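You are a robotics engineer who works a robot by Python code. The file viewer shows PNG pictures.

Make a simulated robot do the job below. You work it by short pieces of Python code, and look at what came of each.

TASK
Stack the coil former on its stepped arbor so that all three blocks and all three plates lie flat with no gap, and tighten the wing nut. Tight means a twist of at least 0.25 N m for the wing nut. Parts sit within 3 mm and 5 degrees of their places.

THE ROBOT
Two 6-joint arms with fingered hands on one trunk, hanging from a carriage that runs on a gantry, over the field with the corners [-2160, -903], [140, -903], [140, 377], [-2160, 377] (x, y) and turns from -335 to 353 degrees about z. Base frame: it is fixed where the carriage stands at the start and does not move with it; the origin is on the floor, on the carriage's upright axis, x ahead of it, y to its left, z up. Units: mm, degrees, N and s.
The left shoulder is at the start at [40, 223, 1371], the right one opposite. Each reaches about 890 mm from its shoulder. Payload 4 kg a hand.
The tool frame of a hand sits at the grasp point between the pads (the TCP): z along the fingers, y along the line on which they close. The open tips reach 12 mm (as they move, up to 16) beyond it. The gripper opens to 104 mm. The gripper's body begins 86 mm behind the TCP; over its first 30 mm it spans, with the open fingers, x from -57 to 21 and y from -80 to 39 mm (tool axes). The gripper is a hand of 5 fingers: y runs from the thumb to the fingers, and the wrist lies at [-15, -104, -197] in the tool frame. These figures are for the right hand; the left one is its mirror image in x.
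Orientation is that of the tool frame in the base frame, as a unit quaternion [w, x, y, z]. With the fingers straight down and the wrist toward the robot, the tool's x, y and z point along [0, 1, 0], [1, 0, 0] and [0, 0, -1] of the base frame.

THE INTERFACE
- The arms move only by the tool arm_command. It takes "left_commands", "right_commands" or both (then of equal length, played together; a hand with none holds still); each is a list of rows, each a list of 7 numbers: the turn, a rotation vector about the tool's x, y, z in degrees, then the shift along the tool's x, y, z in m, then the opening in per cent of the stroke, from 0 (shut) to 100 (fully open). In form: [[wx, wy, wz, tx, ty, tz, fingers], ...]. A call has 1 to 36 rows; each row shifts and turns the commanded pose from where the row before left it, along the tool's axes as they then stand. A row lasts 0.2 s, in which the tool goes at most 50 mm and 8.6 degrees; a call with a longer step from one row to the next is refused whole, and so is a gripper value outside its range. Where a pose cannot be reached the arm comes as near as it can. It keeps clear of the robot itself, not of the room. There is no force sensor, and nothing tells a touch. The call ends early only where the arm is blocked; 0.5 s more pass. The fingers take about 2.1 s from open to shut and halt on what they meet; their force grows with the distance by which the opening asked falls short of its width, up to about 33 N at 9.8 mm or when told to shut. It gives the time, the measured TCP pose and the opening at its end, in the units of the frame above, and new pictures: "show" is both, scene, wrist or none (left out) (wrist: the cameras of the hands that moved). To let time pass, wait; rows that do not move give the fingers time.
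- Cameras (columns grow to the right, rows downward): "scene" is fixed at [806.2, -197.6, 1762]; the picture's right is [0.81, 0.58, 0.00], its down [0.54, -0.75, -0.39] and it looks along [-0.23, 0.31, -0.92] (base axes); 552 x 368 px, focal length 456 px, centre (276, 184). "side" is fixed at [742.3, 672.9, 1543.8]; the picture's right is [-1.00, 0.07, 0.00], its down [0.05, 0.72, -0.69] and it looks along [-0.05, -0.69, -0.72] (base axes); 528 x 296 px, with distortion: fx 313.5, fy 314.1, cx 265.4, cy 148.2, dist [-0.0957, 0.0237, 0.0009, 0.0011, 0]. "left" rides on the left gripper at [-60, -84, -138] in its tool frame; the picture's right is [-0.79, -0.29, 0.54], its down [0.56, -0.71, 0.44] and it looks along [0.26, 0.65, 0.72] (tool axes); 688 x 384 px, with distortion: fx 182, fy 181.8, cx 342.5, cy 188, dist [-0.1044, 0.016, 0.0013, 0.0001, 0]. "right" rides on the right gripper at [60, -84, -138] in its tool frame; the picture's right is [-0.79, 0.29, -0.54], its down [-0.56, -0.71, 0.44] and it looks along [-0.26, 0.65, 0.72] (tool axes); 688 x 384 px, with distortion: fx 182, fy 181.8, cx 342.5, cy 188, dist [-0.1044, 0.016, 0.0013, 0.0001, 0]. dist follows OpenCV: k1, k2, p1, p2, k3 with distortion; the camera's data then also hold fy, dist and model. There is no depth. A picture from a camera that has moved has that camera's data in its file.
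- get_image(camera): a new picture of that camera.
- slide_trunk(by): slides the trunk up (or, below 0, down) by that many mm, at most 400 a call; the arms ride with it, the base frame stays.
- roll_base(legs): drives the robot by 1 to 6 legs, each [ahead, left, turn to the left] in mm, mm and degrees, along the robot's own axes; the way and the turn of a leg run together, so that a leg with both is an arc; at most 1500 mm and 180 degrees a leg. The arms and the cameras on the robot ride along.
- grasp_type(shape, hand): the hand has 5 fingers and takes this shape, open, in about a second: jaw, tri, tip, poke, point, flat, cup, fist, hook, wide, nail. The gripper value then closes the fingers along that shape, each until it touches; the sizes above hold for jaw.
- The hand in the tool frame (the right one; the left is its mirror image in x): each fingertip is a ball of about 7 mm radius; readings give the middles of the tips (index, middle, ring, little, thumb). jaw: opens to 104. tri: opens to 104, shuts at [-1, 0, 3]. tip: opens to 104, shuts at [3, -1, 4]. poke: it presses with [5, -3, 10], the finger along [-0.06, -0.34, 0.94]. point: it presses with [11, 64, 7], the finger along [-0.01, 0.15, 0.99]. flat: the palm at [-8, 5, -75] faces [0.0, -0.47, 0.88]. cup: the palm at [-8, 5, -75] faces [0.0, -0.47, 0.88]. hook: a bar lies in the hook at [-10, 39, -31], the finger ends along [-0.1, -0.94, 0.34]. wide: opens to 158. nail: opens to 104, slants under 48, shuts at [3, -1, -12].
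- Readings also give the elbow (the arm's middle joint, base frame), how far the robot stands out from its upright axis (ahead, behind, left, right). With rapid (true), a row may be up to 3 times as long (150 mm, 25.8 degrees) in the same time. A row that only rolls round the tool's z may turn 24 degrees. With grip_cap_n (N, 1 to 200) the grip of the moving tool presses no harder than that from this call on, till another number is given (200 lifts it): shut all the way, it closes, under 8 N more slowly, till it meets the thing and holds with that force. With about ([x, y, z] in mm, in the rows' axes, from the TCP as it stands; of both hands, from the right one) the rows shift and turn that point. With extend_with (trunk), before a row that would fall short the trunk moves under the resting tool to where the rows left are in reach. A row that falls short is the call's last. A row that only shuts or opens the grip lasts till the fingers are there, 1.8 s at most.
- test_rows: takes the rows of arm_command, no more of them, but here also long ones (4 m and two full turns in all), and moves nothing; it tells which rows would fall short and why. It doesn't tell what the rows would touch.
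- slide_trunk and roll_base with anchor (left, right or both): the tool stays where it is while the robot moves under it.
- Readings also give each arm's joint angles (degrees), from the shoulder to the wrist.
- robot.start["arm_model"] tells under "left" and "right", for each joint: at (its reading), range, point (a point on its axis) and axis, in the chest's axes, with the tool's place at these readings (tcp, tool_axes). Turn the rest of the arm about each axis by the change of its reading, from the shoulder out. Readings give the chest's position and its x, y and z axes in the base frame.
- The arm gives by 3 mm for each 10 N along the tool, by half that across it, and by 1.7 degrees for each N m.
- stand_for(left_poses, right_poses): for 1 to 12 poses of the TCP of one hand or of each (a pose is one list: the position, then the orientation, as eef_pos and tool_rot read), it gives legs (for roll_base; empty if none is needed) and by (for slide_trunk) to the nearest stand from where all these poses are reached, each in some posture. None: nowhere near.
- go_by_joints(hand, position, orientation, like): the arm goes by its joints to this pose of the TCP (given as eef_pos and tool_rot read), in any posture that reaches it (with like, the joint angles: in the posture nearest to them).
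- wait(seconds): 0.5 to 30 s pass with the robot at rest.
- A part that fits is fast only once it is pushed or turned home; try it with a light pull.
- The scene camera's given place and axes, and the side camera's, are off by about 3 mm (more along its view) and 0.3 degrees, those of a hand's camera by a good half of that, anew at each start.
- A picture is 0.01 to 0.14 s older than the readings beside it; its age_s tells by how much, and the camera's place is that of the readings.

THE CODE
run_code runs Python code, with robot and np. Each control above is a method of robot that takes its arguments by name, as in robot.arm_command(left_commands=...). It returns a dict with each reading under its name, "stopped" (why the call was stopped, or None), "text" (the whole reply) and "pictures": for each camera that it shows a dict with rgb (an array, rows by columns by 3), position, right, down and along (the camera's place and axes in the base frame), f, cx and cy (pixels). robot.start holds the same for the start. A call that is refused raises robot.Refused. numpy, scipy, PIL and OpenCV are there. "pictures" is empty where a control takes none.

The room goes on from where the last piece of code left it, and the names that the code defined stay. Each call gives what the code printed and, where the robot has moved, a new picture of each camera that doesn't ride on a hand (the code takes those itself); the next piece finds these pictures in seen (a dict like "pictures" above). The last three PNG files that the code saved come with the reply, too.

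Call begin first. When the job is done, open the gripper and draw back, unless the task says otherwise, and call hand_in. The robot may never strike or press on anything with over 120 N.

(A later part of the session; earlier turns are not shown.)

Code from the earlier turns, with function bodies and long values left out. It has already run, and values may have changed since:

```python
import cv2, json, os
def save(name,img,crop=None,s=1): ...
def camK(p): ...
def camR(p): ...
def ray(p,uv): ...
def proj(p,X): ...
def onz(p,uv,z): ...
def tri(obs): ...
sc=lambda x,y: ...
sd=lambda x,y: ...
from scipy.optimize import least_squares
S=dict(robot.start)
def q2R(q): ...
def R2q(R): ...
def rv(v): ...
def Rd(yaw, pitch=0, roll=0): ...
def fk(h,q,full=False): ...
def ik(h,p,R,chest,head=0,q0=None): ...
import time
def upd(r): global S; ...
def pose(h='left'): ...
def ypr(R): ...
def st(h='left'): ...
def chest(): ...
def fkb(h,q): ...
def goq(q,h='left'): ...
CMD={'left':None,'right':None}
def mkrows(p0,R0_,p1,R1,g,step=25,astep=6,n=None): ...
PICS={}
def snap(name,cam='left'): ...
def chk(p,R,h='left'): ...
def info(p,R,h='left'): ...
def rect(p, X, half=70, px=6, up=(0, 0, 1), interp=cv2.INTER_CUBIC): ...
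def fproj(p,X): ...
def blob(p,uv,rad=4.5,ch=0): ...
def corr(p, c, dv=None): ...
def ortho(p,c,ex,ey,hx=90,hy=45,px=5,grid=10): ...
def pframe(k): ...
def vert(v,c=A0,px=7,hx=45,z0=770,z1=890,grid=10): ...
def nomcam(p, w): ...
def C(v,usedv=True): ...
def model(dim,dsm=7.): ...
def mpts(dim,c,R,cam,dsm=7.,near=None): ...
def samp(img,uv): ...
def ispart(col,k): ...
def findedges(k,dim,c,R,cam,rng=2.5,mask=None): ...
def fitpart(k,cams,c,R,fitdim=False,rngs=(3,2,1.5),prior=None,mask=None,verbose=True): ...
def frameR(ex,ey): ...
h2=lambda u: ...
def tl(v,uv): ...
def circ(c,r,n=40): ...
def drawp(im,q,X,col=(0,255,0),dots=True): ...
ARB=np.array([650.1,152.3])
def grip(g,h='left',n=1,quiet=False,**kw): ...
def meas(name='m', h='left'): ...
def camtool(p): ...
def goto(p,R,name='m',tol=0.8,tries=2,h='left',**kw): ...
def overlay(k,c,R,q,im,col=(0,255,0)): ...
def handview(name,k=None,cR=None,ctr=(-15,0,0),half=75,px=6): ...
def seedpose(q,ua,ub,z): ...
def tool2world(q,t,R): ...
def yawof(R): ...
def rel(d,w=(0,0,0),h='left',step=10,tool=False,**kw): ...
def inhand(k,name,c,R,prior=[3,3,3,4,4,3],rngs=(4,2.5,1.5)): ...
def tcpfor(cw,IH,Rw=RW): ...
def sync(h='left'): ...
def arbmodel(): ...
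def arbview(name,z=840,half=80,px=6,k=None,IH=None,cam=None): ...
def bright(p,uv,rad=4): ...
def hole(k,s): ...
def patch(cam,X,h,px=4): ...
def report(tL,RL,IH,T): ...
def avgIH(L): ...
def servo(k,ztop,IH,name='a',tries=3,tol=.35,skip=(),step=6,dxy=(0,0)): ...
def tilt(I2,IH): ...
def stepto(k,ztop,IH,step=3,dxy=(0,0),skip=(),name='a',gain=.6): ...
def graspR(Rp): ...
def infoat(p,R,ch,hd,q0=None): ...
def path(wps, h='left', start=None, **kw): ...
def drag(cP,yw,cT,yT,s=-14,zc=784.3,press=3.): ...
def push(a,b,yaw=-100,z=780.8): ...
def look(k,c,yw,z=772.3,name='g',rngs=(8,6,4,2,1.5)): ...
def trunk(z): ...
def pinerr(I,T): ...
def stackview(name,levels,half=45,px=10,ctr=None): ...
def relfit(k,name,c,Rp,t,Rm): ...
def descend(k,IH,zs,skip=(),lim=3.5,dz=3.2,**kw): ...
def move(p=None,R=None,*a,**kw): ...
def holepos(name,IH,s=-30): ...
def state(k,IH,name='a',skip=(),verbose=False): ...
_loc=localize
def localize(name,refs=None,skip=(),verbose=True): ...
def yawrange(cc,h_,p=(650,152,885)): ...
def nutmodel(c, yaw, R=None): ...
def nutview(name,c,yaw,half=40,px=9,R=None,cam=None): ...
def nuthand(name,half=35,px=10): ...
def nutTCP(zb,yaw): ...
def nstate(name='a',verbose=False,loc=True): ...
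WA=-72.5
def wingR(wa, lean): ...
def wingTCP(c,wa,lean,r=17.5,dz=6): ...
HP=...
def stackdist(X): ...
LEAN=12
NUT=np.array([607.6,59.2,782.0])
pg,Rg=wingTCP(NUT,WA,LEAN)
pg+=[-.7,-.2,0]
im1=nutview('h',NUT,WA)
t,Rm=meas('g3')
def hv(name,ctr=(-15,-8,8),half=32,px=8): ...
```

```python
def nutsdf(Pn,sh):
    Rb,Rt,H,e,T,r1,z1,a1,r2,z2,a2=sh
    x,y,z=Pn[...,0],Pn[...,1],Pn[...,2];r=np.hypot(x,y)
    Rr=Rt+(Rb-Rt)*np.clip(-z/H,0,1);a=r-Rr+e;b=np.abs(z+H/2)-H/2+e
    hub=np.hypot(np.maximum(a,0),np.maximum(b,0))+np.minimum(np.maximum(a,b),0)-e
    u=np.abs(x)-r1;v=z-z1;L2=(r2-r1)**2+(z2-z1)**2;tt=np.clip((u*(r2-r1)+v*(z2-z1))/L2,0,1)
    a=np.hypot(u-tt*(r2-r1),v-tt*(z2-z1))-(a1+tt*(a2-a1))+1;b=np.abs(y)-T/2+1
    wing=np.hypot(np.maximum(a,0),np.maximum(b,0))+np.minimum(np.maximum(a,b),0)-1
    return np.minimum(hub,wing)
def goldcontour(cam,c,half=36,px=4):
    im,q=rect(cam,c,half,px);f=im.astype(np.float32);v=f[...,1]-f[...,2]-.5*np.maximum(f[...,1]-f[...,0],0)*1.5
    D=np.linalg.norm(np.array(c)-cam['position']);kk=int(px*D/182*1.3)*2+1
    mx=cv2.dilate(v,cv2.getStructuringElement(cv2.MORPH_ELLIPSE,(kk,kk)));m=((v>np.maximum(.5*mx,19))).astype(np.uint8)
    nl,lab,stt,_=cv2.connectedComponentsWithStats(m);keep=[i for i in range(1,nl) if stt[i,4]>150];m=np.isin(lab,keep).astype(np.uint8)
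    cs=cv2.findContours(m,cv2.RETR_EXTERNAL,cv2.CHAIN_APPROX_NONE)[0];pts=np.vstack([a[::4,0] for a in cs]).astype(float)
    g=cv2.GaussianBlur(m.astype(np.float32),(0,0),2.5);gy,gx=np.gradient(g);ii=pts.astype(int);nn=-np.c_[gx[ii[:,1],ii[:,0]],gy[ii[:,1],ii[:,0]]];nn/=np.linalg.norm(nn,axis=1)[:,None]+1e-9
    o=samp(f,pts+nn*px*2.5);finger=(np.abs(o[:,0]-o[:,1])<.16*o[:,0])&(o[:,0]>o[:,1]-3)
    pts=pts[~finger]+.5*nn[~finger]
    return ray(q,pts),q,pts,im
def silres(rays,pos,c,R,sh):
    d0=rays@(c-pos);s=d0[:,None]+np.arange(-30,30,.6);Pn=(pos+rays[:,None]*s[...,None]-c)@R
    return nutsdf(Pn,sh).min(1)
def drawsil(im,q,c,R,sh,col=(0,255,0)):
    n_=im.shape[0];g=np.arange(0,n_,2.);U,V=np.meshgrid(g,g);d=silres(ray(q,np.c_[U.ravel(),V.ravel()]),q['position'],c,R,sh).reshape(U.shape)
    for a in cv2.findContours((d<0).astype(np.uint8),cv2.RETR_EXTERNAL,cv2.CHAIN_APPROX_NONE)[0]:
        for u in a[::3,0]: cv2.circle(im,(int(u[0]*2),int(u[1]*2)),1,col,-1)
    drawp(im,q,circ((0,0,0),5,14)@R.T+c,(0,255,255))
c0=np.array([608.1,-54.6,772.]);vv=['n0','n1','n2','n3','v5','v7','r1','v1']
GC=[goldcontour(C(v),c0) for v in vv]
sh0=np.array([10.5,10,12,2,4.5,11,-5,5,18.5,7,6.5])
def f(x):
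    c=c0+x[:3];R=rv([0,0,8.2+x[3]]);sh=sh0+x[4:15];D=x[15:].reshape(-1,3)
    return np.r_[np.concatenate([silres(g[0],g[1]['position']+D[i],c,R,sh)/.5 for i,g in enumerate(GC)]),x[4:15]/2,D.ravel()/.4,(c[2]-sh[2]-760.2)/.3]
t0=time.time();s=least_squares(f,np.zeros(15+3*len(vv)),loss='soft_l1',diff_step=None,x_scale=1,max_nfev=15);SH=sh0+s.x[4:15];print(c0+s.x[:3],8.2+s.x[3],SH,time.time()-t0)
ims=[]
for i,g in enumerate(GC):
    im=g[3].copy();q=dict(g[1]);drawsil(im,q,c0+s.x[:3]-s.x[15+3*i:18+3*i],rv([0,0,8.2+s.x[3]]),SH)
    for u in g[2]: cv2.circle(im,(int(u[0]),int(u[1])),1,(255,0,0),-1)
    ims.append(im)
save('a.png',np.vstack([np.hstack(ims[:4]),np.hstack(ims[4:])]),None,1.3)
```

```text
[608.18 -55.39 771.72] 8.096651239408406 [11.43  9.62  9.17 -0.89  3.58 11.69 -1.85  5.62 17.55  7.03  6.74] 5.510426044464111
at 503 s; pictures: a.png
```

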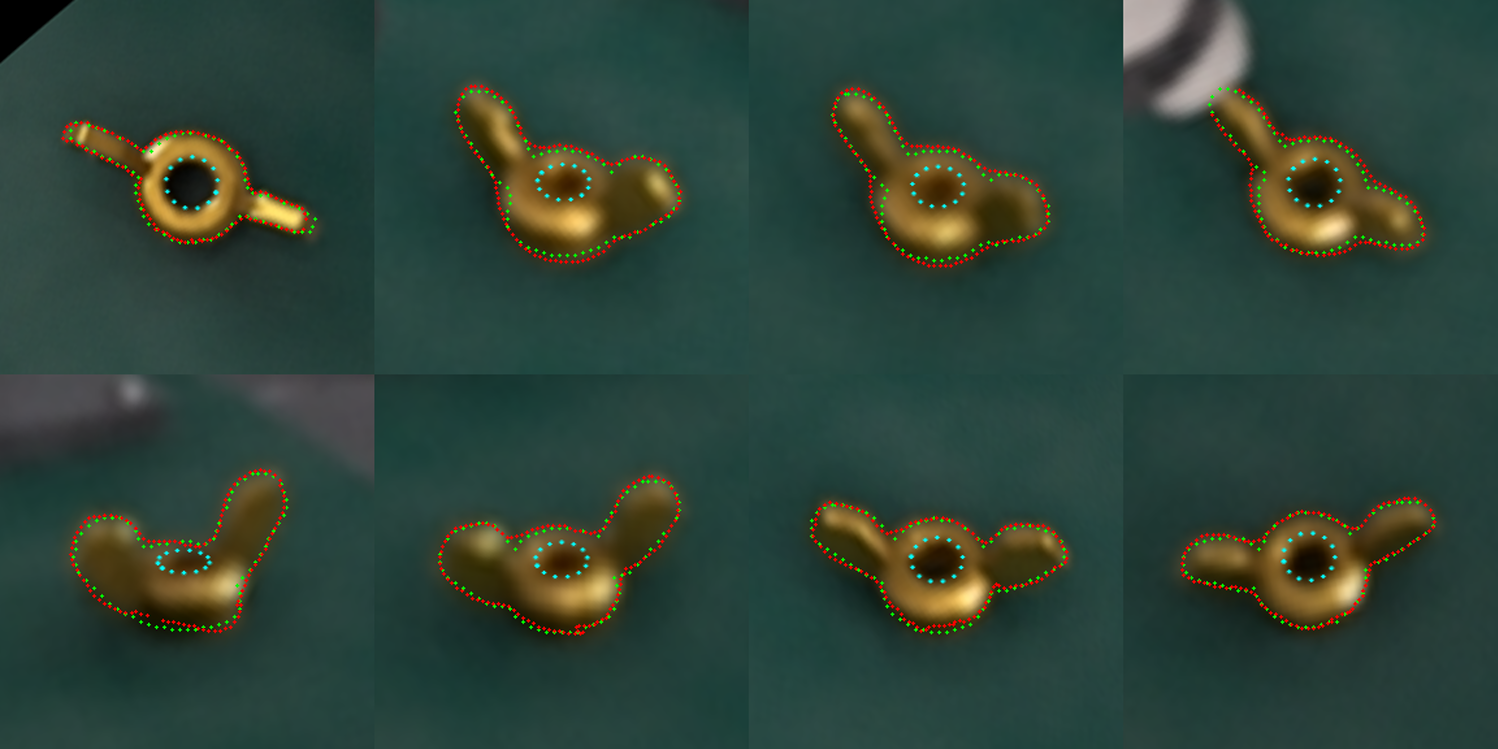

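```python
SH[3]=0.5;SH[0]=11.2;SH[1]=9.9;SH[2]=9.8
def nutfit(cam,c,R,prior=(3,8),show=True,iters=2):
    c=np.array(c,float);cc0,RR0=c.copy(),R.copy()
    rays,q,pts,im=goldcontour(cam,c,36,6)
    # top rim of the hole
    def f(x):
        cn=c+x[:3];Rn=rv(x[3:])@R
        return np.r_[silres(rays,q['position'],cn,Rn,SH)/.6,x[:3]/prior[0],x[3:]/prior[1]]
    s=least_squares(f,np.zeros(6),loss='soft_l1',max_nfev=25,x_scale=[1,1,1,3,3,3]);c=c+s.x[:3];R=rv(s.x[3:])@R
    sd=np.sqrt(np.diag(np.linalg.inv(s.jac.T@s.jac)))
    im=im.copy();drawsil(im,q,c,R,SH)
    for u in pts: cv2.circle(im,(int(u[0]),int(u[1])),1,(255,0,0),-1)
    return c,R,im,sd
def nutin(name,NHx,t,Rm,**kw):
    c,R,im,sd=nutfit(C(name),t+Rm@NHx[0],Rm@NHx[1],**kw)
    print(name,'hub top',c,'wing dir %.1f'%yawof(R),'axis',R[:,2].round(3).tolist(),'tool',Rm.T@(c-t),'sd',sd);return (Rm.T@(c-t),Rm.T@R),im
pm=t+Rm@[-2.9,.2,3.5];wa=-80;NH=(Rm.T@(pm-17.5*np.array([np.cos(np.radians(wa)),np.sin(np.radians(wa)),0])-[0,0,6]-t),Rm.T@rv([0,0,wa]))
NH1,im1=nutin('g3',NH,t,Rm)
CMD['left']=(t,Rm);rel((0,-62,2),step=8)
t,Rm=meas('g4');NH2,im2=nutin('g4',NH1,t,Rm);print(S['left_fingertips'][0],S['left_fingertips'][4])
upd(robot.wait(seconds=4))
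t,Rm=meas('g5');NH3,im3=nutin('g5',NH2,t,Rm);print(S['left_fingertips'][0],S['left_fingertips'][4])
save('a.png',np.hstack([im1,im2,im3]),None,1.2)
```

```text
g3 hub top [606.89  53.07 785.26] wing dir -77.8 axis [-0.015, 0.064, 0.998] tool [-16.36  -5.34  14.  ] sd [0.39 0.37 1.34 0.96 0.95 0.72]
t 505.2 left [612.8 -26.3 794.4] yaw,zx,zy [-143.     -3.42   11.17] open 0.1 q [22.6, 26.5, 0.0, 68.6, 58.1, -101.5, -81.6] stop None
g4 hub top [606.73  -6.99 786.4 ] wing dir -79.3 axis [-0.05, 0.05, 0.998] tool [-16.73  -6.4   12.24] sd [0.35 0.34 1.16 0.84 0.9  0.59]
[-5.6, 6.1, 3.8] [-0.2, -5.7, 3.1]
g5 hub top [606.68  -6.96 786.25] wing dir -79.3 axis [-0.047, 0.051, 0.998] tool [-16.74  -6.36  12.42] sd [0.36 0.35 1.19 0.81 0.95 0.58]
[-5.6, 6.1, 3.8] [-0.2, -5.7, 3.1]
at 510 s; pictures: scene, side, a.png
```

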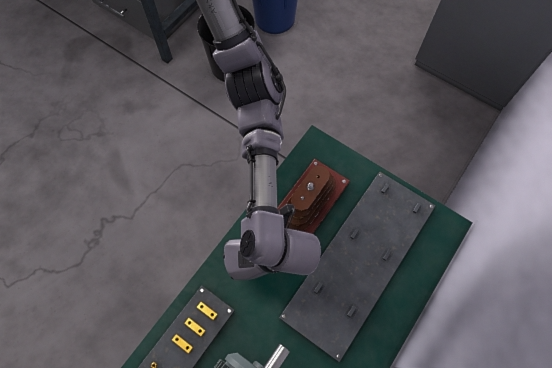

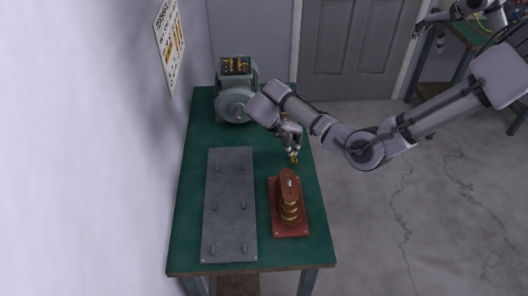

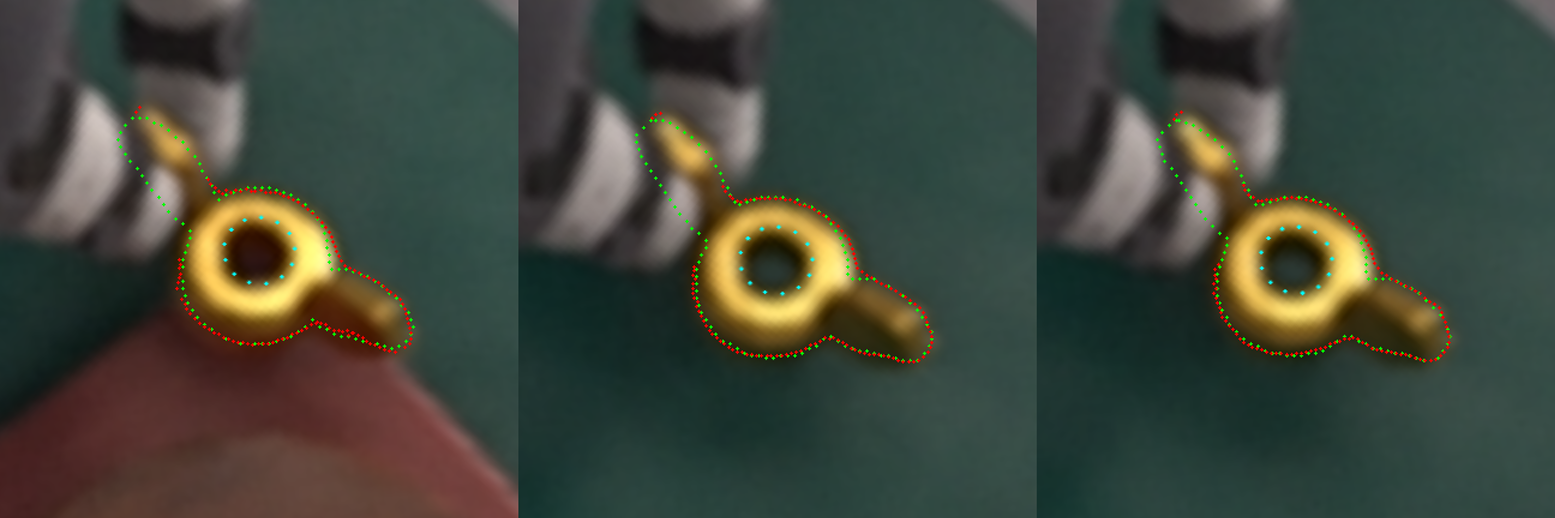

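```python
NH=avgIH([NH2,NH3]);HN=11.3
def nutTCP(zb,wa,NH_=None,dxy=(0,0)):
    NH_=NH_ or NH;R=rv([0,0,wa])@NH_[1].T;return np.array([ARB[0]+dxy[0],ARB[1]+dxy[1],zb+HN])-R@NH_[0],R
for cc,h_ in [((58,187,1310),-62),((46,201,1310),-50),((46,230,1330),-55),((20,230,1310),-55),((20,200,1340),-50)]:
    print(cc,h_);o={}
    for sg in(1,-1):
        q=np.array([-5,30,0,110,20,-80,15.])
        for wa in np.arange(10,10+sg*140,sg*20):
            q,e,m=ik('left',*nutTCP(881,wa),np.array(cc,float),h_,q);o[wa]=(q.round(),round(e),round(m))
    print('   ',{int(a):(o[a][2] if o[a][1]<1 else 'x') for a in sorted(o)});print('    ',o[110][0],o[10][0],o[-70][0])
```

```text
(58, 187, 1310) -62
    {-110: -3, -90: 7, -70: 21, -50: 41, -30: 'x', -10: 'x', 10: 'x', 30: 'x', 50: 'x', 70: 'x', 90: 'x', 110: 13, 130: -4}
     [ -31.   47.    0.  128.    6. -102.  137.] [-48.  82.   0.  82. -32.  24. 130.] [ -0.  60.   0.  65. -85.  94.  89.]
(46, 201, 1310) -50
    {-110: -21, -90: -12, -70: -1, -50: 14, -30: 31, -10: 44, 10: 35, 30: 29, 50: 25, 70: 24, 90: 24, 110: 13, 130: 4}
     [  -2.   15.    0.  113.  -21. -102.   97.] [-14.  61.   0. 109.  64. -49.  15.] [  28.   34.    0.   76.   68. -116.  -73.]
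(46, 230, 1330) -55
    {-110: -17, -90: -7, -70: 5, -50: 20, -30: 39, -10: 44, 10: 36, 30: 31, 50: 27, 70: 26, 90: 26, 110: 14, 130: 4}
     [  -5.   17.    0.  111.  -19. -101.  104.] [-22.  64.   0. 108.  62. -41.  22.] [  24.   38.    0.   75.   71. -110.  -73.]
(20, 230, 1310) -55
    {-110: -17, -90: -9, -70: 2, -50: 17, -30: 35, -10: 48, 10: 39, 30: 33, 50: 29, 70: 27, 90: 24, 110: 12, 130: 2}
     [  -2.   22.    0.  111.  -15. -103.  104.] [-19.  68.   0. 105.  68. -42.  18.] [  30.   38.    0.   68.   69. -113.  -76.]
(20, 200, 1340) -50
    {-110: -13, -90: -7, -70: 2, -50: 14, -30: 29, -10: 46, 10: 45, 30: 38, 50: 34, 70: 32, 90: 31, 110: 19, 130: 9}
     [ -1.  17.   0. 106. -19. -96. 100.] [ -7.  53.   0.  99.  65. -54.   5.] [  34.   31.    0.   60.   60. -113.  -84.]
at 510 s; pictures: none, as the robot has not moved
```

```python
def nutAt(c,wa,NH_=None):
    NH_=NH_ or NH;R=rv([0,0,wa])@NH_[1].T;return np.array(c,float)-R@NH_[0],R
CMD['left']=(t,Rm)
p,R=nutAt((625,-5,792),-30);info(p,R);move(p,R,frm='cmd',step=10,astep=4)
def legs_to(x,y,h_):
    ch,hd=chest();d=rv([0,0,-hd])@np.array([x-ch[0],y-ch[1],0]);return [[float(d[0]),float(d[1]),0],[0,0,float(h_-hd)]]
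print(infoat(p,R,(20,200,1310),-50))
r=upd(robot.roll_base(legs=legs_to(20,200,-50),anchor='left'));print(S['robot x, y, heading'],S['stopped']);st()
t,Rm=meas('g6');NH4,im=nutin('g6',NH,t,Rm);print(S['left_fingertips'][0],S['left_fingertips'][4])
save('a.png',im,None,1.2)
```

```text
q [  6.7   37.96   0.    83.    68.81 -71.96 -35.41] 0.0 43.0 elbow [ 489.94  299.11 1042.09] wrist [715.5   74.74 992.  ] cam [626.67  62.92 952.87]
t 513.2 left [645.8 -13.6 798.7] yaw,zx,zy [-94.34 -14.67   4.14] open 0.1 q [6.8, 38.2, 0.0, 82.3, 69.7, -71.7, -36.5] stop None
q [ 35.  19.   0.  53.  51. -81. -53.] e 0 m 34 elbow [ 438.  221. 1061.] wrist [716.  75. 992.]
[21.2, 197.1, -50.1] None
t 516.6 left [644.8 -15.3 799.9] yaw,zx,zy [-94.17 -14.66   4.56] open 0.1 q [35.8, 18.9, 0.0, 51.7, 50.6, -81.0, -53.5] stop None
g6 hub top [625.71  -5.34 794.29] wing dir -28.2 axis [-0.013, 0.062, 0.998] tool [-17.55  -8.14  10.86] sd [0.15 0.45 1.13 0.84 1.09 0.72]
[-6.0, 5.5, 4.2] [-0.2, -7.2, 3.8]
at 517 s; pictures: scene, side, a.png
```

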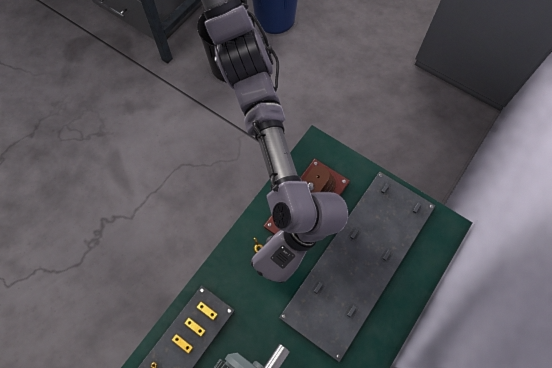

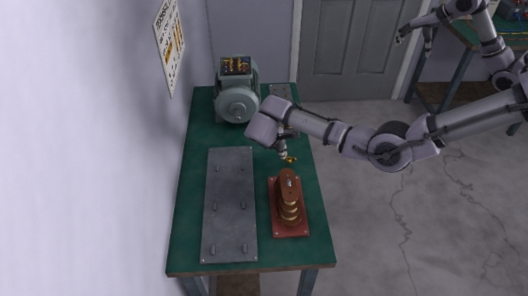

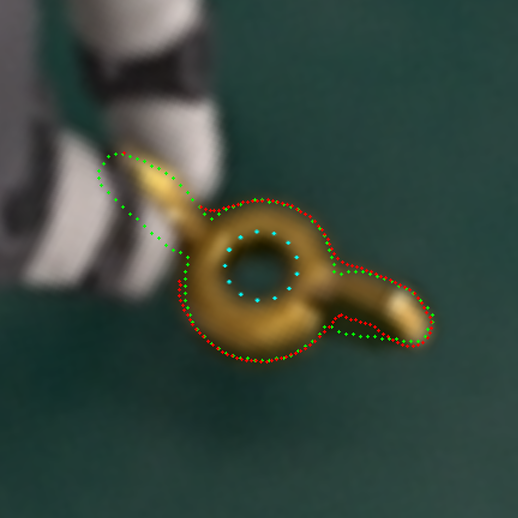

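```python
import inspect
print(S.keys())
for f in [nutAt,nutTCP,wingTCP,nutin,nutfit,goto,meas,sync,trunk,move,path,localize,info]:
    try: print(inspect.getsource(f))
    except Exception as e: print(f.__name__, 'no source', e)
print(NH, NH4)
```

```text
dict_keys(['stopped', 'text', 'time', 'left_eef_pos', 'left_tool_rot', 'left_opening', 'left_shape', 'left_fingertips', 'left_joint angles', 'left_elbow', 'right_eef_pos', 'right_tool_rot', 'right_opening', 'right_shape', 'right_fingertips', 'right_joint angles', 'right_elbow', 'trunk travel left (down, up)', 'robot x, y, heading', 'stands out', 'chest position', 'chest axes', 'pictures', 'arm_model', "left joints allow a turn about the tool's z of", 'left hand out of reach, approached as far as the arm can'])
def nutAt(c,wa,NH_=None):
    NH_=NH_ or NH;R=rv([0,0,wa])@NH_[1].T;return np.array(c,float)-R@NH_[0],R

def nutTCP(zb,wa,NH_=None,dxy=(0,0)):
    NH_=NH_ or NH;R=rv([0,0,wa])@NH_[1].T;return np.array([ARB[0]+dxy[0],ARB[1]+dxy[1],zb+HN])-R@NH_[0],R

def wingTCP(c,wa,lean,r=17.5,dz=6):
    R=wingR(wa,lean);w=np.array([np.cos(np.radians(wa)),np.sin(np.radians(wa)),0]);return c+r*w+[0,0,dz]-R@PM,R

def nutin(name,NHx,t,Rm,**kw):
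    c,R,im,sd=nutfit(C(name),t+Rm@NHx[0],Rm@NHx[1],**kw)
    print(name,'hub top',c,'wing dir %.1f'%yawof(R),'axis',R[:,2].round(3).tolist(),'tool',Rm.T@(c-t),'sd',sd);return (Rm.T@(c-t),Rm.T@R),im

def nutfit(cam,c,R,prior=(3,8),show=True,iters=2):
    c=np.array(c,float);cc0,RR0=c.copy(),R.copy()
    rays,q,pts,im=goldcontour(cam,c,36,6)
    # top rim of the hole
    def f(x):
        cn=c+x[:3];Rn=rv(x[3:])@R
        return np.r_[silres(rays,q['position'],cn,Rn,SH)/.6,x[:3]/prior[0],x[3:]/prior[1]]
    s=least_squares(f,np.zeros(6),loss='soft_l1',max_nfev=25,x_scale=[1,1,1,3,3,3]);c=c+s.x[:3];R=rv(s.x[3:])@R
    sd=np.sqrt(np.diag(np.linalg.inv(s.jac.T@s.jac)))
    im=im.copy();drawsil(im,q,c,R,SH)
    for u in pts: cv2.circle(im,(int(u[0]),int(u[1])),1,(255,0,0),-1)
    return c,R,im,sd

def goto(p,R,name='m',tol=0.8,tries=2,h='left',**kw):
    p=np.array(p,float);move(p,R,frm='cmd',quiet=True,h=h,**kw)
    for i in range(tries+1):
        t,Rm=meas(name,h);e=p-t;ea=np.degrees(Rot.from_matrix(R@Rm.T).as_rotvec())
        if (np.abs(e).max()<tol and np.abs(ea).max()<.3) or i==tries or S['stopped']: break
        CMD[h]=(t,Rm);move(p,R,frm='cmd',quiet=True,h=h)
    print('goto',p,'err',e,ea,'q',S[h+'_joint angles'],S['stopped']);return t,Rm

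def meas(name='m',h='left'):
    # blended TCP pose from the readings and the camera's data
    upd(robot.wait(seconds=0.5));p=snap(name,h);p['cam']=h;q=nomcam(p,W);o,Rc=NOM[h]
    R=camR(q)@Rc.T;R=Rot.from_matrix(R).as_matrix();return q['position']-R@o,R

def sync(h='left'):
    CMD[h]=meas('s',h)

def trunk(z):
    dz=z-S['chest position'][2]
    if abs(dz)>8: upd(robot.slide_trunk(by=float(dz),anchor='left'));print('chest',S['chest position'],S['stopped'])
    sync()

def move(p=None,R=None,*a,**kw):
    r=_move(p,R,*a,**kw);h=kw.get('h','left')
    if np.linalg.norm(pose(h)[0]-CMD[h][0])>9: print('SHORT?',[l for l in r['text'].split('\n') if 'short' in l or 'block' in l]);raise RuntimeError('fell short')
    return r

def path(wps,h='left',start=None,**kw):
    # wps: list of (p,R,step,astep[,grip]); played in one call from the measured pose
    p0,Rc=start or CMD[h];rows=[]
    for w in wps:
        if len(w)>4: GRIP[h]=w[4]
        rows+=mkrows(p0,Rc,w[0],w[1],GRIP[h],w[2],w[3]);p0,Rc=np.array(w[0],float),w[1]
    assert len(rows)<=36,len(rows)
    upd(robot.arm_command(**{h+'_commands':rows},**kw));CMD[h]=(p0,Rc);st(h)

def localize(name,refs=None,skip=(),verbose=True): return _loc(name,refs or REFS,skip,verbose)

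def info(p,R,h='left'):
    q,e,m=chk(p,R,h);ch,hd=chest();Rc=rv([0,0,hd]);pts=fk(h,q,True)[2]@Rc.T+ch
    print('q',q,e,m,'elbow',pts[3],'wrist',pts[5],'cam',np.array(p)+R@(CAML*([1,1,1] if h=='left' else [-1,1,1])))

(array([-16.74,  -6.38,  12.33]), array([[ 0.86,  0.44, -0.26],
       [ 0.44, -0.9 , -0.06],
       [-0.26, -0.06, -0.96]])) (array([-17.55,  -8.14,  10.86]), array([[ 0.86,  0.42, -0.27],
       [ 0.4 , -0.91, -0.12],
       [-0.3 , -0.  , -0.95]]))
at 517 s; pictures: none, as the robot has not moved
```

```python
sync();st('left');t,Rm=meas('n10');print(t,ypr(Rm))
NH5,im=nutin('n10',NH4,t,Rm)
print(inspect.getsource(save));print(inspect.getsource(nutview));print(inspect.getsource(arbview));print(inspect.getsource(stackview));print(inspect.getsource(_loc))
save('a',PICS['n10']['rgb'],None,2)
```

```text
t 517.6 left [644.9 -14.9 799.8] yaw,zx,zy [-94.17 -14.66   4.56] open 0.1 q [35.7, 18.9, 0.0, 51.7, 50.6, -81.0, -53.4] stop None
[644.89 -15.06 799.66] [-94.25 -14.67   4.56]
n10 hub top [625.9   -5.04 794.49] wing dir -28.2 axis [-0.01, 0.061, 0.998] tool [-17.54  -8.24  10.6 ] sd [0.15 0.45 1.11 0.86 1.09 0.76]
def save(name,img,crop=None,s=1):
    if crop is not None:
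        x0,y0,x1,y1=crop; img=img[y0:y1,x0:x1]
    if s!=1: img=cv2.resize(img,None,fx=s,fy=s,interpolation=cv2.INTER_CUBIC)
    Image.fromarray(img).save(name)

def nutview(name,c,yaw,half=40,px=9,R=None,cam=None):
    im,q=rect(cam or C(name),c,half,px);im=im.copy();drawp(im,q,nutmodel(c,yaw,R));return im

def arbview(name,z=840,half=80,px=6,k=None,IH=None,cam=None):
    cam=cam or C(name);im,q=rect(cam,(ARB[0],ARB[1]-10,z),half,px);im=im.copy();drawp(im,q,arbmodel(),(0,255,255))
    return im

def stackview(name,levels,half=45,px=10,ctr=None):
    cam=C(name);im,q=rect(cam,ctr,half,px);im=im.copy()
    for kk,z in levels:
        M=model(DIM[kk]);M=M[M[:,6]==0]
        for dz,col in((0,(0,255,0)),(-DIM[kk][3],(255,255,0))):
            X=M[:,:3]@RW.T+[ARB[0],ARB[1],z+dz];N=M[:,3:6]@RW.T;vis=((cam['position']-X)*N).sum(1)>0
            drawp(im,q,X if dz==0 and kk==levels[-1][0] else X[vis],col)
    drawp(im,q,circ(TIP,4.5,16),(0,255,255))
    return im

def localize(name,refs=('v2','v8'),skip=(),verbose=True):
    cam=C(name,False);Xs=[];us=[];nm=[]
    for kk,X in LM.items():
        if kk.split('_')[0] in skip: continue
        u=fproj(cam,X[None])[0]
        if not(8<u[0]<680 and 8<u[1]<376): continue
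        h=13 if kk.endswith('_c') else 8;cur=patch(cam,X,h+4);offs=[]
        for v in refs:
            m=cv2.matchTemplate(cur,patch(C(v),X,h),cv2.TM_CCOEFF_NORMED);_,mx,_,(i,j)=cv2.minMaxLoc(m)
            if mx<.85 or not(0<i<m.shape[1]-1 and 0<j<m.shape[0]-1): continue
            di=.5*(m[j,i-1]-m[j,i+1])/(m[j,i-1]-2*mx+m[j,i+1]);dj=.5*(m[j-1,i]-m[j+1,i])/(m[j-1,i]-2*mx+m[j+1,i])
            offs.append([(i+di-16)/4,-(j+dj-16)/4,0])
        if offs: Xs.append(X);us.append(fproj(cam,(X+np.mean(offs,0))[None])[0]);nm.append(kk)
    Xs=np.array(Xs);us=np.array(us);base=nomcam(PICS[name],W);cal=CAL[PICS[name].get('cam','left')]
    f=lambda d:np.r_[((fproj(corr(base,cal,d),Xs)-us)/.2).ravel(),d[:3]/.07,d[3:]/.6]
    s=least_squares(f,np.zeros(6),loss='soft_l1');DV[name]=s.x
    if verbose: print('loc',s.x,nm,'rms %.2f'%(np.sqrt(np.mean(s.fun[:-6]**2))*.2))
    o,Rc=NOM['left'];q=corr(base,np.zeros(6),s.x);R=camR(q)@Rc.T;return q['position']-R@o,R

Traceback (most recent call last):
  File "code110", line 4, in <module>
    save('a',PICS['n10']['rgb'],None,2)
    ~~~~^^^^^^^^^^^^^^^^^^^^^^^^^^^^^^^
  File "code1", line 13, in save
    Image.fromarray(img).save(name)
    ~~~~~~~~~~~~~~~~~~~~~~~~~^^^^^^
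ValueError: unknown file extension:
at 518 s; pictures: scene, side
```

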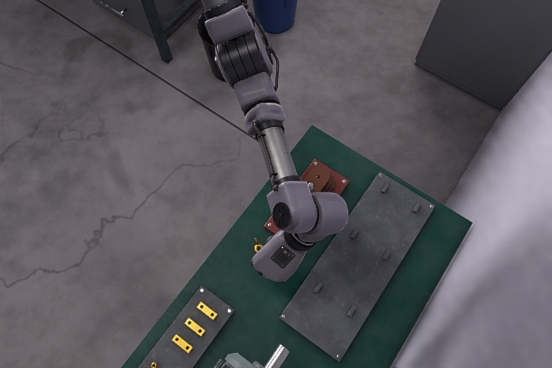

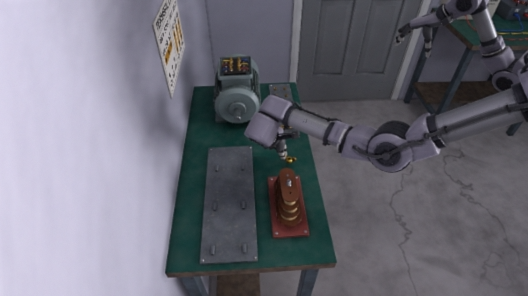

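```python
save('a.png',PICS['n10']['rgb'],None,2);save('b.png',im)
print(S['left_fingertips'], S['chest position'],S['robot x, y, heading'])
```

```text
[[-6.0, 5.5, 4.2], [10.0, -2.7, -57.7], [27.5, -5.5, -65.8], [42.8, -7.3, -71.2], [-0.2, -7.2, 3.8]] [19.3, 199.4, 1309.7] [21.2, 197.1, -50.1]
at 518 s; pictures: a.png, b.png
```

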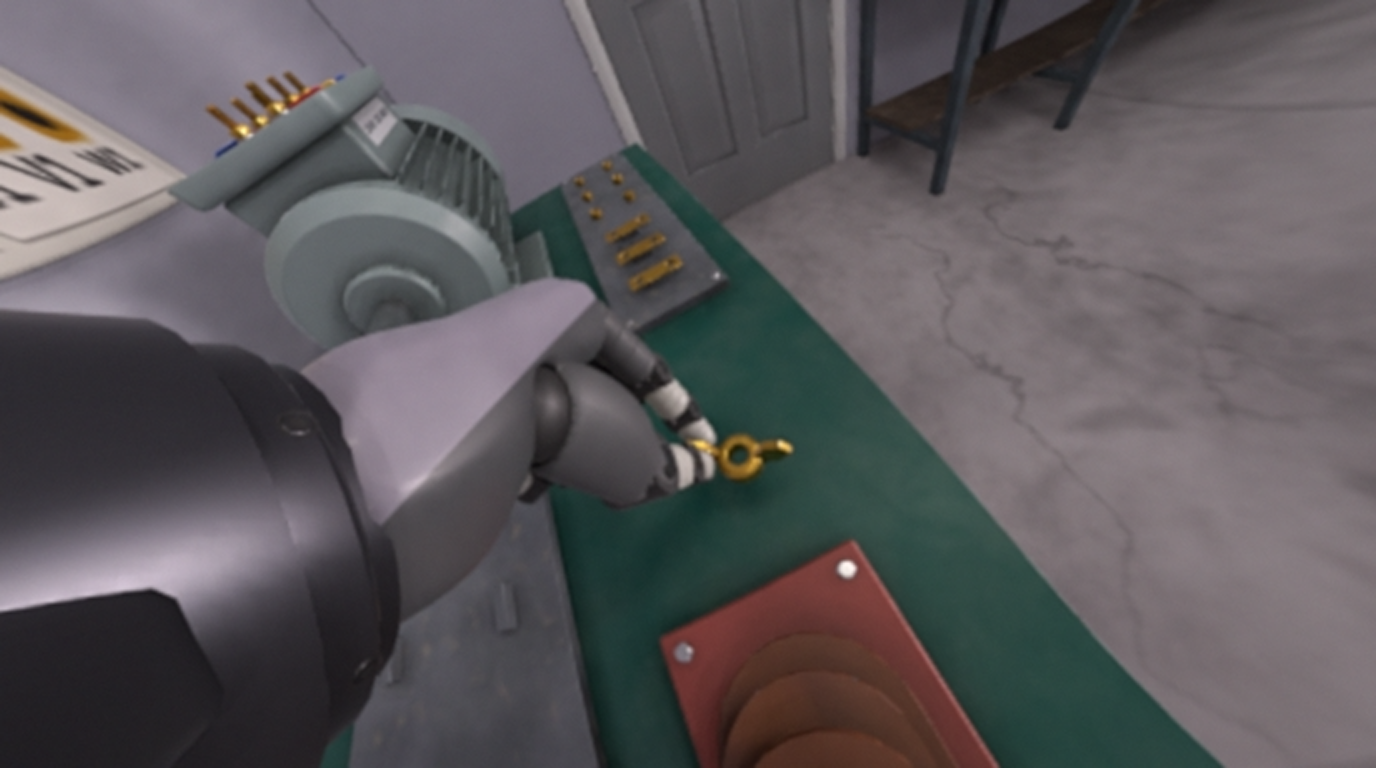

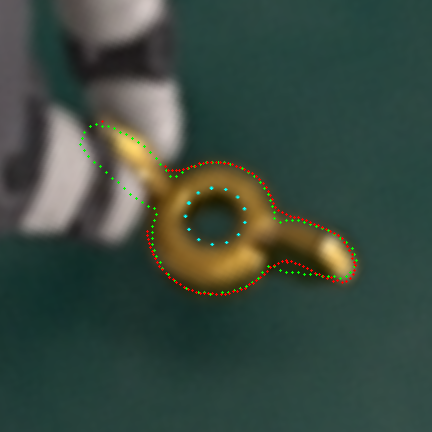

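```python
NHa=avgIH([NH,NH4,NH5]);print(NHa)
ch=np.array(S['chest position']);ch[2]=1340
for wa in (-28,0,30,60,90,105):
    p,R=nutAt((626,-5,820),wa,NHa);print(wa,p,ypr(R),'sd',stackdist(p+HP@R.T));infoat(p,R,ch,-50.1,S['left_joint angles'])
for wa in (110,105,60,0,-50):
    p,R=nutTCP(881,wa,NHa);print(wa,p,ypr(R),'sd',stackdist(p+HP@R.T));infoat(p,R,ch,-50.1,S['left_joint angles'])
```

```text
(array([-17.27,  -7.59,  11.26]), array([[ 0.86,  0.43, -0.27],
       [ 0.41, -0.9 , -0.1 ],
       [-0.28, -0.02, -0.96]]))
-28 [645.15 -14.33 825.41] [-93.38 -15.18   6.55] sd [ 70.43  65.43  65.39  67.18  73.57  88.87 163.36 171.15 133.18 159.72 148.6  146.5  120.35 106.54 125.17]
0 [647.28  -4.24 825.41] [-65.38 -16.55  -1.27] sd [ 67.97  62.55  66.09  44.53  74.2   47.4  149.44 135.84 123.65 147.73 128.51 114.17 137.45 113.41 135.4 ]
30 [644.05   6.3  825.41] [-35.38 -13.62  -9.3 ] sd [ 69.49  70.52  80.56  45.8   92.33  41.63 126.57  87.41 106.09 125.04  97.33  71.04 163.36 135.63 150.55]
60 [635.99  13.81 825.41] [ -5.38  -7.07 -14.94] sd [ 74.78  85.83 101.68  71.81 119.87  71.79  99.06  36.83  84.21  95.69  61.39  21.77 188.25 163.98 165.52]
90 [625.24  16.28 825.41] [ 24.62   1.27 -16.55] sd [ 82.1  101.57 122.25 103.97 146.69 121.89  73.88  25.64  62.71  63.36  26.65  10.49 206.31 189.33 176.57]
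105 [619.76  15.36 825.41] [ 39.62   5.46 -15.63] sd [ 85.86 108.58 130.26 118.25 157.89 145.43  65.66  35.37  53.55  49.2   19.56  25.25 211.72 199.13 179.85]
110 [642.11 172.04 897.71] [ 44.62   6.79 -15.07] sd [ 19.5   55.26  89.04  92.42 131.85 147.04 114.96 112.56  59.04  88.85  61.42  73.01 184.21 177.45 166.59]
105 [643.86 172.66 897.71] [ 39.62   5.46 -15.63] sd [ 19.5   55.26  89.04  92.42 131.85 145.39 114.96 112.05  59.04  89.43  61.76  72.31 184.21 177.45 166.59]
60 [660.09 171.11 897.71] [ -5.38  -7.07 -14.94] sd [ 19.5   55.26  89.04  90.9  131.85 131.37 114.96 116.04  59.04  92.23  72.54  76.8  184.21 177.45 166.59]
0 [671.38 153.06 897.71] [-65.38 -16.55  -1.27] sd [ 19.5   55.26  89.04  89.98 131.85 132.37 114.96 132.48  59.04  90.01  74.01  96.67 184.21 177.45 166.59]
-50 [664.36 136.48 897.71] [-115.38  -11.54   11.76] sd [ 19.5   55.26  89.04  92.42 131.85 148.   114.96 116.42  59.04  87.61  61.67  78.08 184.21 177.45 166.59]
at 518 s; pictures: none, as the robot has not moved
```

```python
q=S['left_joint angles']
for wa in (-28,0,30,60,90,105):
    p,R=nutAt((630,-10,880),wa,NHa);print(wa,'sd %.0f'%stackdist(p+HP@R.T).min(),infoat(p,R,ch,-50.1,q))
for y in (30,70,110,152):
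    p,R=nutAt((650,y,905),105,NHa);print(y,'sd %.0f'%stackdist(p+HP@R.T).min(),infoat(p,R,ch,-50.1,q))
for wa in (120,110,105,60,0,-50,-60):
    p,R=nutTCP(881,wa,NHa);print(wa,infoat(p,R,ch,-50.1,q))
print([ (j['range']) for j in robot.start['arm_model']['left']['joints']] if 'joints' in robot.start['arm_model']['left'] else robot.start['arm_model']['left'])
```

```text
-28 sd 93 q [ 36.  20.   0.  61.  49. -89. -44.] e 0 m 26 elbow [ 443.  221. 1096.] wrist [ 721.   61. 1081.]
0 sd 90 q [ 23.  22.   0.  80.  43. -78. -13.] e 0 m 37 elbow [ 412.  274. 1058.] wrist [ 677.   96. 1081.]
30 sd 89 q [ 14.  18.   0.  92.  22. -72.  21.] e 0 m 41 elbow [ 368.  296. 1030.] wrist [ 618.  105. 1081.]
60 sd 57 q [ 11.  10.   0.  95.  -4. -74.  52.] e 0 m 33 elbow [ 320.  276. 1013.] wrist [ 562.   84. 1081.]
90 sd 47 q [ 13.   1.   0.  90. -26. -82.  79.] e 0 m 24 elbow [ 288.  232. 1012.] wrist [ 524.   37. 1081.]
105 sd 54 q [ 16.  -3.   0.  86. -34. -87.  93.] e 0 m 20 elbow [ 282.  207. 1018.] wrist [ 515.    8. 1081.]
30 sd 60 q [ 14.   4.   0.  93. -28. -92.  91.] e 0 m 23 elbow [ 304.  239. 1014.] wrist [ 535.   48. 1106.]
70 sd 54 q [  9.   8.   0.  99. -23. -93.  91.] e 0 m 22 elbow [ 308.  281. 1008.] wrist [ 535.   88. 1106.]
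110 sd 47 q [  3.  14.   0. 105. -17. -94.  93.] e 0 m 21 elbow [ 314.  329. 1009.] wrist [ 535.  128. 1106.]
152 sd 31 q [ -3.  22.   0. 110. -10. -94.  98.] e 0 m 21 elbow [ 323.  387. 1020.] wrist [ 535.  170. 1106.]
120 q [   1.   16.    0.  104.  -18. -100.  107.] e 0 m 15 elbow [ 312.  346. 1010.] wrist [ 535.  140. 1093.]
110 q [ -2.  19.   0. 107. -13. -95. 101.] e 0 m 20 elbow [ 315.  372. 1015.] wrist [ 534.  160. 1093.]
105 q [ -4.  21.   0. 108. -11. -92.  98.] e 0 m 23 elbow [ 318.  386. 1018.] wrist [ 536.  170. 1093.]
60 q [-15.  43.   0. 110.  20. -63.  70.] e 0 m 34 elbow [ 376.  489. 1090.] wrist [ 582.  246. 1093.]
0 q [  2.  50.   0.  92.  71. -66. -12.] e 0 m 49 elbow [ 441.  452. 1119.] wrist [ 697.  258. 1093.]
-50 q [  28.   36.    0.   68.   66. -103.  -65.] e 0 m 12 elbow [ 470.  320. 1106.] wrist [ 762.  184. 1093.]
-60 q [  31.   33.    0.   64.   61. -109.  -75.] e 0 m 6 elbow [ 472.  296. 1109.] wrist [ 766.  164. 1093.]
{'at': [23.98, 17.2, 0.0, 129.9, -161.44, 115.16, -167.89], 'range': [[-66.0, 170.0], [-23.0, 147.0], [0.0, 0.0], [2.0, 144.0], [-164.0, 164.0], [-115.0, 115.0], [-172.0, 172.0]], 'point': [[40.0, 152.4, 0.0], [40.0, 223.0, 0.0], [80.1, 253.5, -90.1], [201.3, 324.7, -288.0], [272.7, 312.9, -214.3], [357.1, 211.8, -39.1], [390.2, 211.8, -83.0]], 'axis': [[0.0, -1.0, 0.0], [0.9137, 0.0, 0.4064], [0.0, 0.0, 0.0], [0.1202, -0.9553, -0.2701], [-0.4519, 0.1897, -0.8717], [0.1675, 0.9778, 0.1259], [-0.601, 0.0, 0.7993]], 'slides': [False, False, False, False, False, False, False], 'tcp': [461.4, 196.8, -236.4], 'tool_axes': [[-0.0002, 1.0, -0.0001], [1.0, 0.0002, -0.0011], [-0.0011, -0.0001, -1.0]]}
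at 518 s; pictures: none, as the robot has not moved
```

```python
p,R=nutAt((630,-10,880),-28,NHa);move(p,R,step=8,astep=2)
trunk(1340)
t,Rm=meas('n11');NH6,im=nutin('n11',NH5,t,Rm);save('b.png',im)
wps=[]
for wa in np.linspace(-28,105,8)[1:]:
    p,R=nutAt((630,-10,880),wa,NHa);wps.append((p,R,10,5))
path(wps)
t,Rm=meas('n12');NH7,im=nutin('n12',NH6,t,Rm);save('c.png',im);save('a.png',PICS['n12']['rgb'],None,2)
```

```text
t 520.7 left [651.3 -19.8 885.2] yaw,zx,zy [-93.56 -15.34   6.39] open 0.4 q [36.0, 20.9, 0.0, 66.5, 50.3, -92.8, -41.1] stop None
chest [19.4, 199.0, 1337.3] None
n11 hub top [631.65  -9.82 880.4 ] wing dir -29.1 axis [-0.027, -0.021, 0.999] tool [-17.43  -8.06  10.2 ] sd [0.12 0.35 0.96 0.7  0.9  0.58]
t 528.8 left [622.7   9.8 884. ] yaw,zx,zy [ 39.55   5.56 -16.01] open 0.4 q [15.4, -2.6, 0.0, 86.4, -33.8, -87.3, 93.2] stop None
n12 hub top [628.49  -9.65 881.88] wing dir 98.1 axis [0.084, 0.065, 0.994] tool [-17.38  -8.52   8.22] sd [0.4  0.26 1.22 0.87 1.14 0.88]
at 529 s; pictures: scene, side, b.png, c.png, a.png
```

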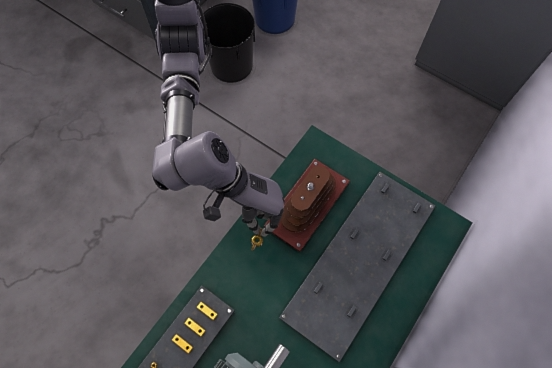

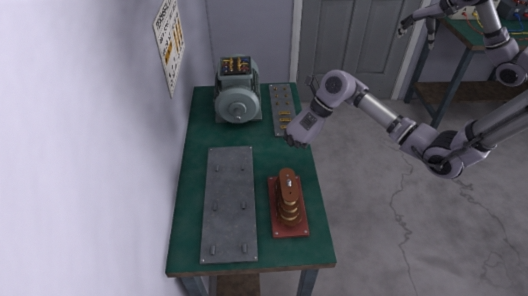

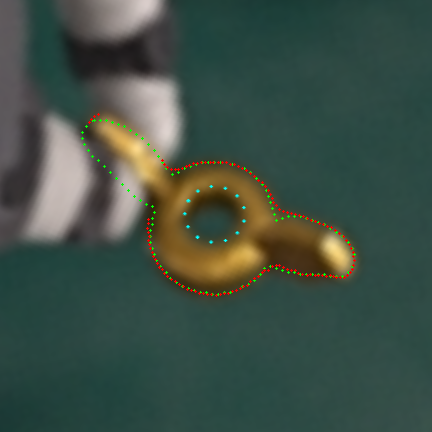

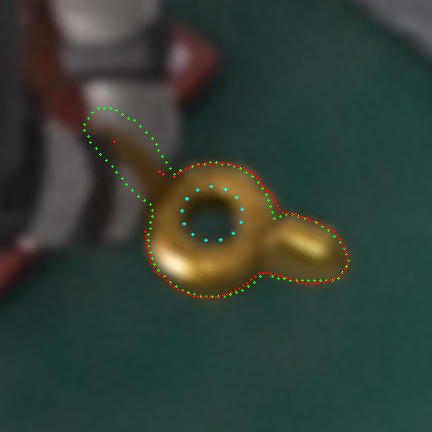

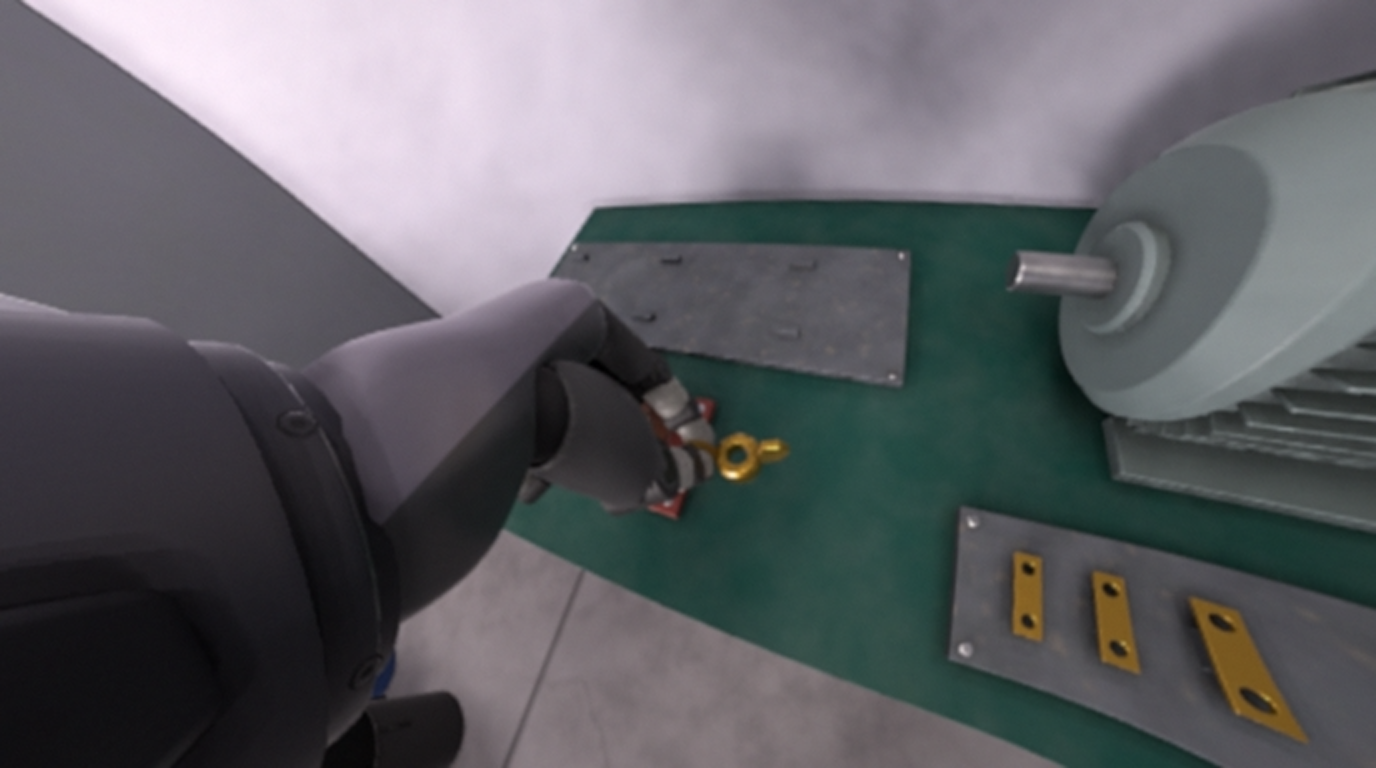

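```python
p0,R=nutAt((630,-10,908),105,NHa);p1,_=nutTCP(896,105,NHa)
path([(p0,R,8,3),(p1,R,12,3)])
p2,_=nutTCP(889,105,NHa);t,Rm=goto(p2,R,'u1',step=3)
im=arbview('u1',z=885,half=45,px=9);save('b.png',im);save('a.png',PICS['u1']['rgb'],None,2)
save('c.png',PICS['u1']['rgb'],(320,180,430,280),8)
```

```text
t 533.3 left [643.5 172.6 911. ] yaw,zx,zy [ 39.93   5.67 -15.89] open 0.4 q [-3.8, 22.8, 0.0, 110.8, -9.5, -94.7, 98.2] stop None
goto [643.86 172.66 905.71] err [-0.36 -0.44  0.28] [ 0.14  0.09 -0.19] q [-4.0, 22.1, 0.0, 109.9, -10.2, -93.7, 98.2] None
at 535 s; pictures: scene, side, b.png, a.png, c.png
```

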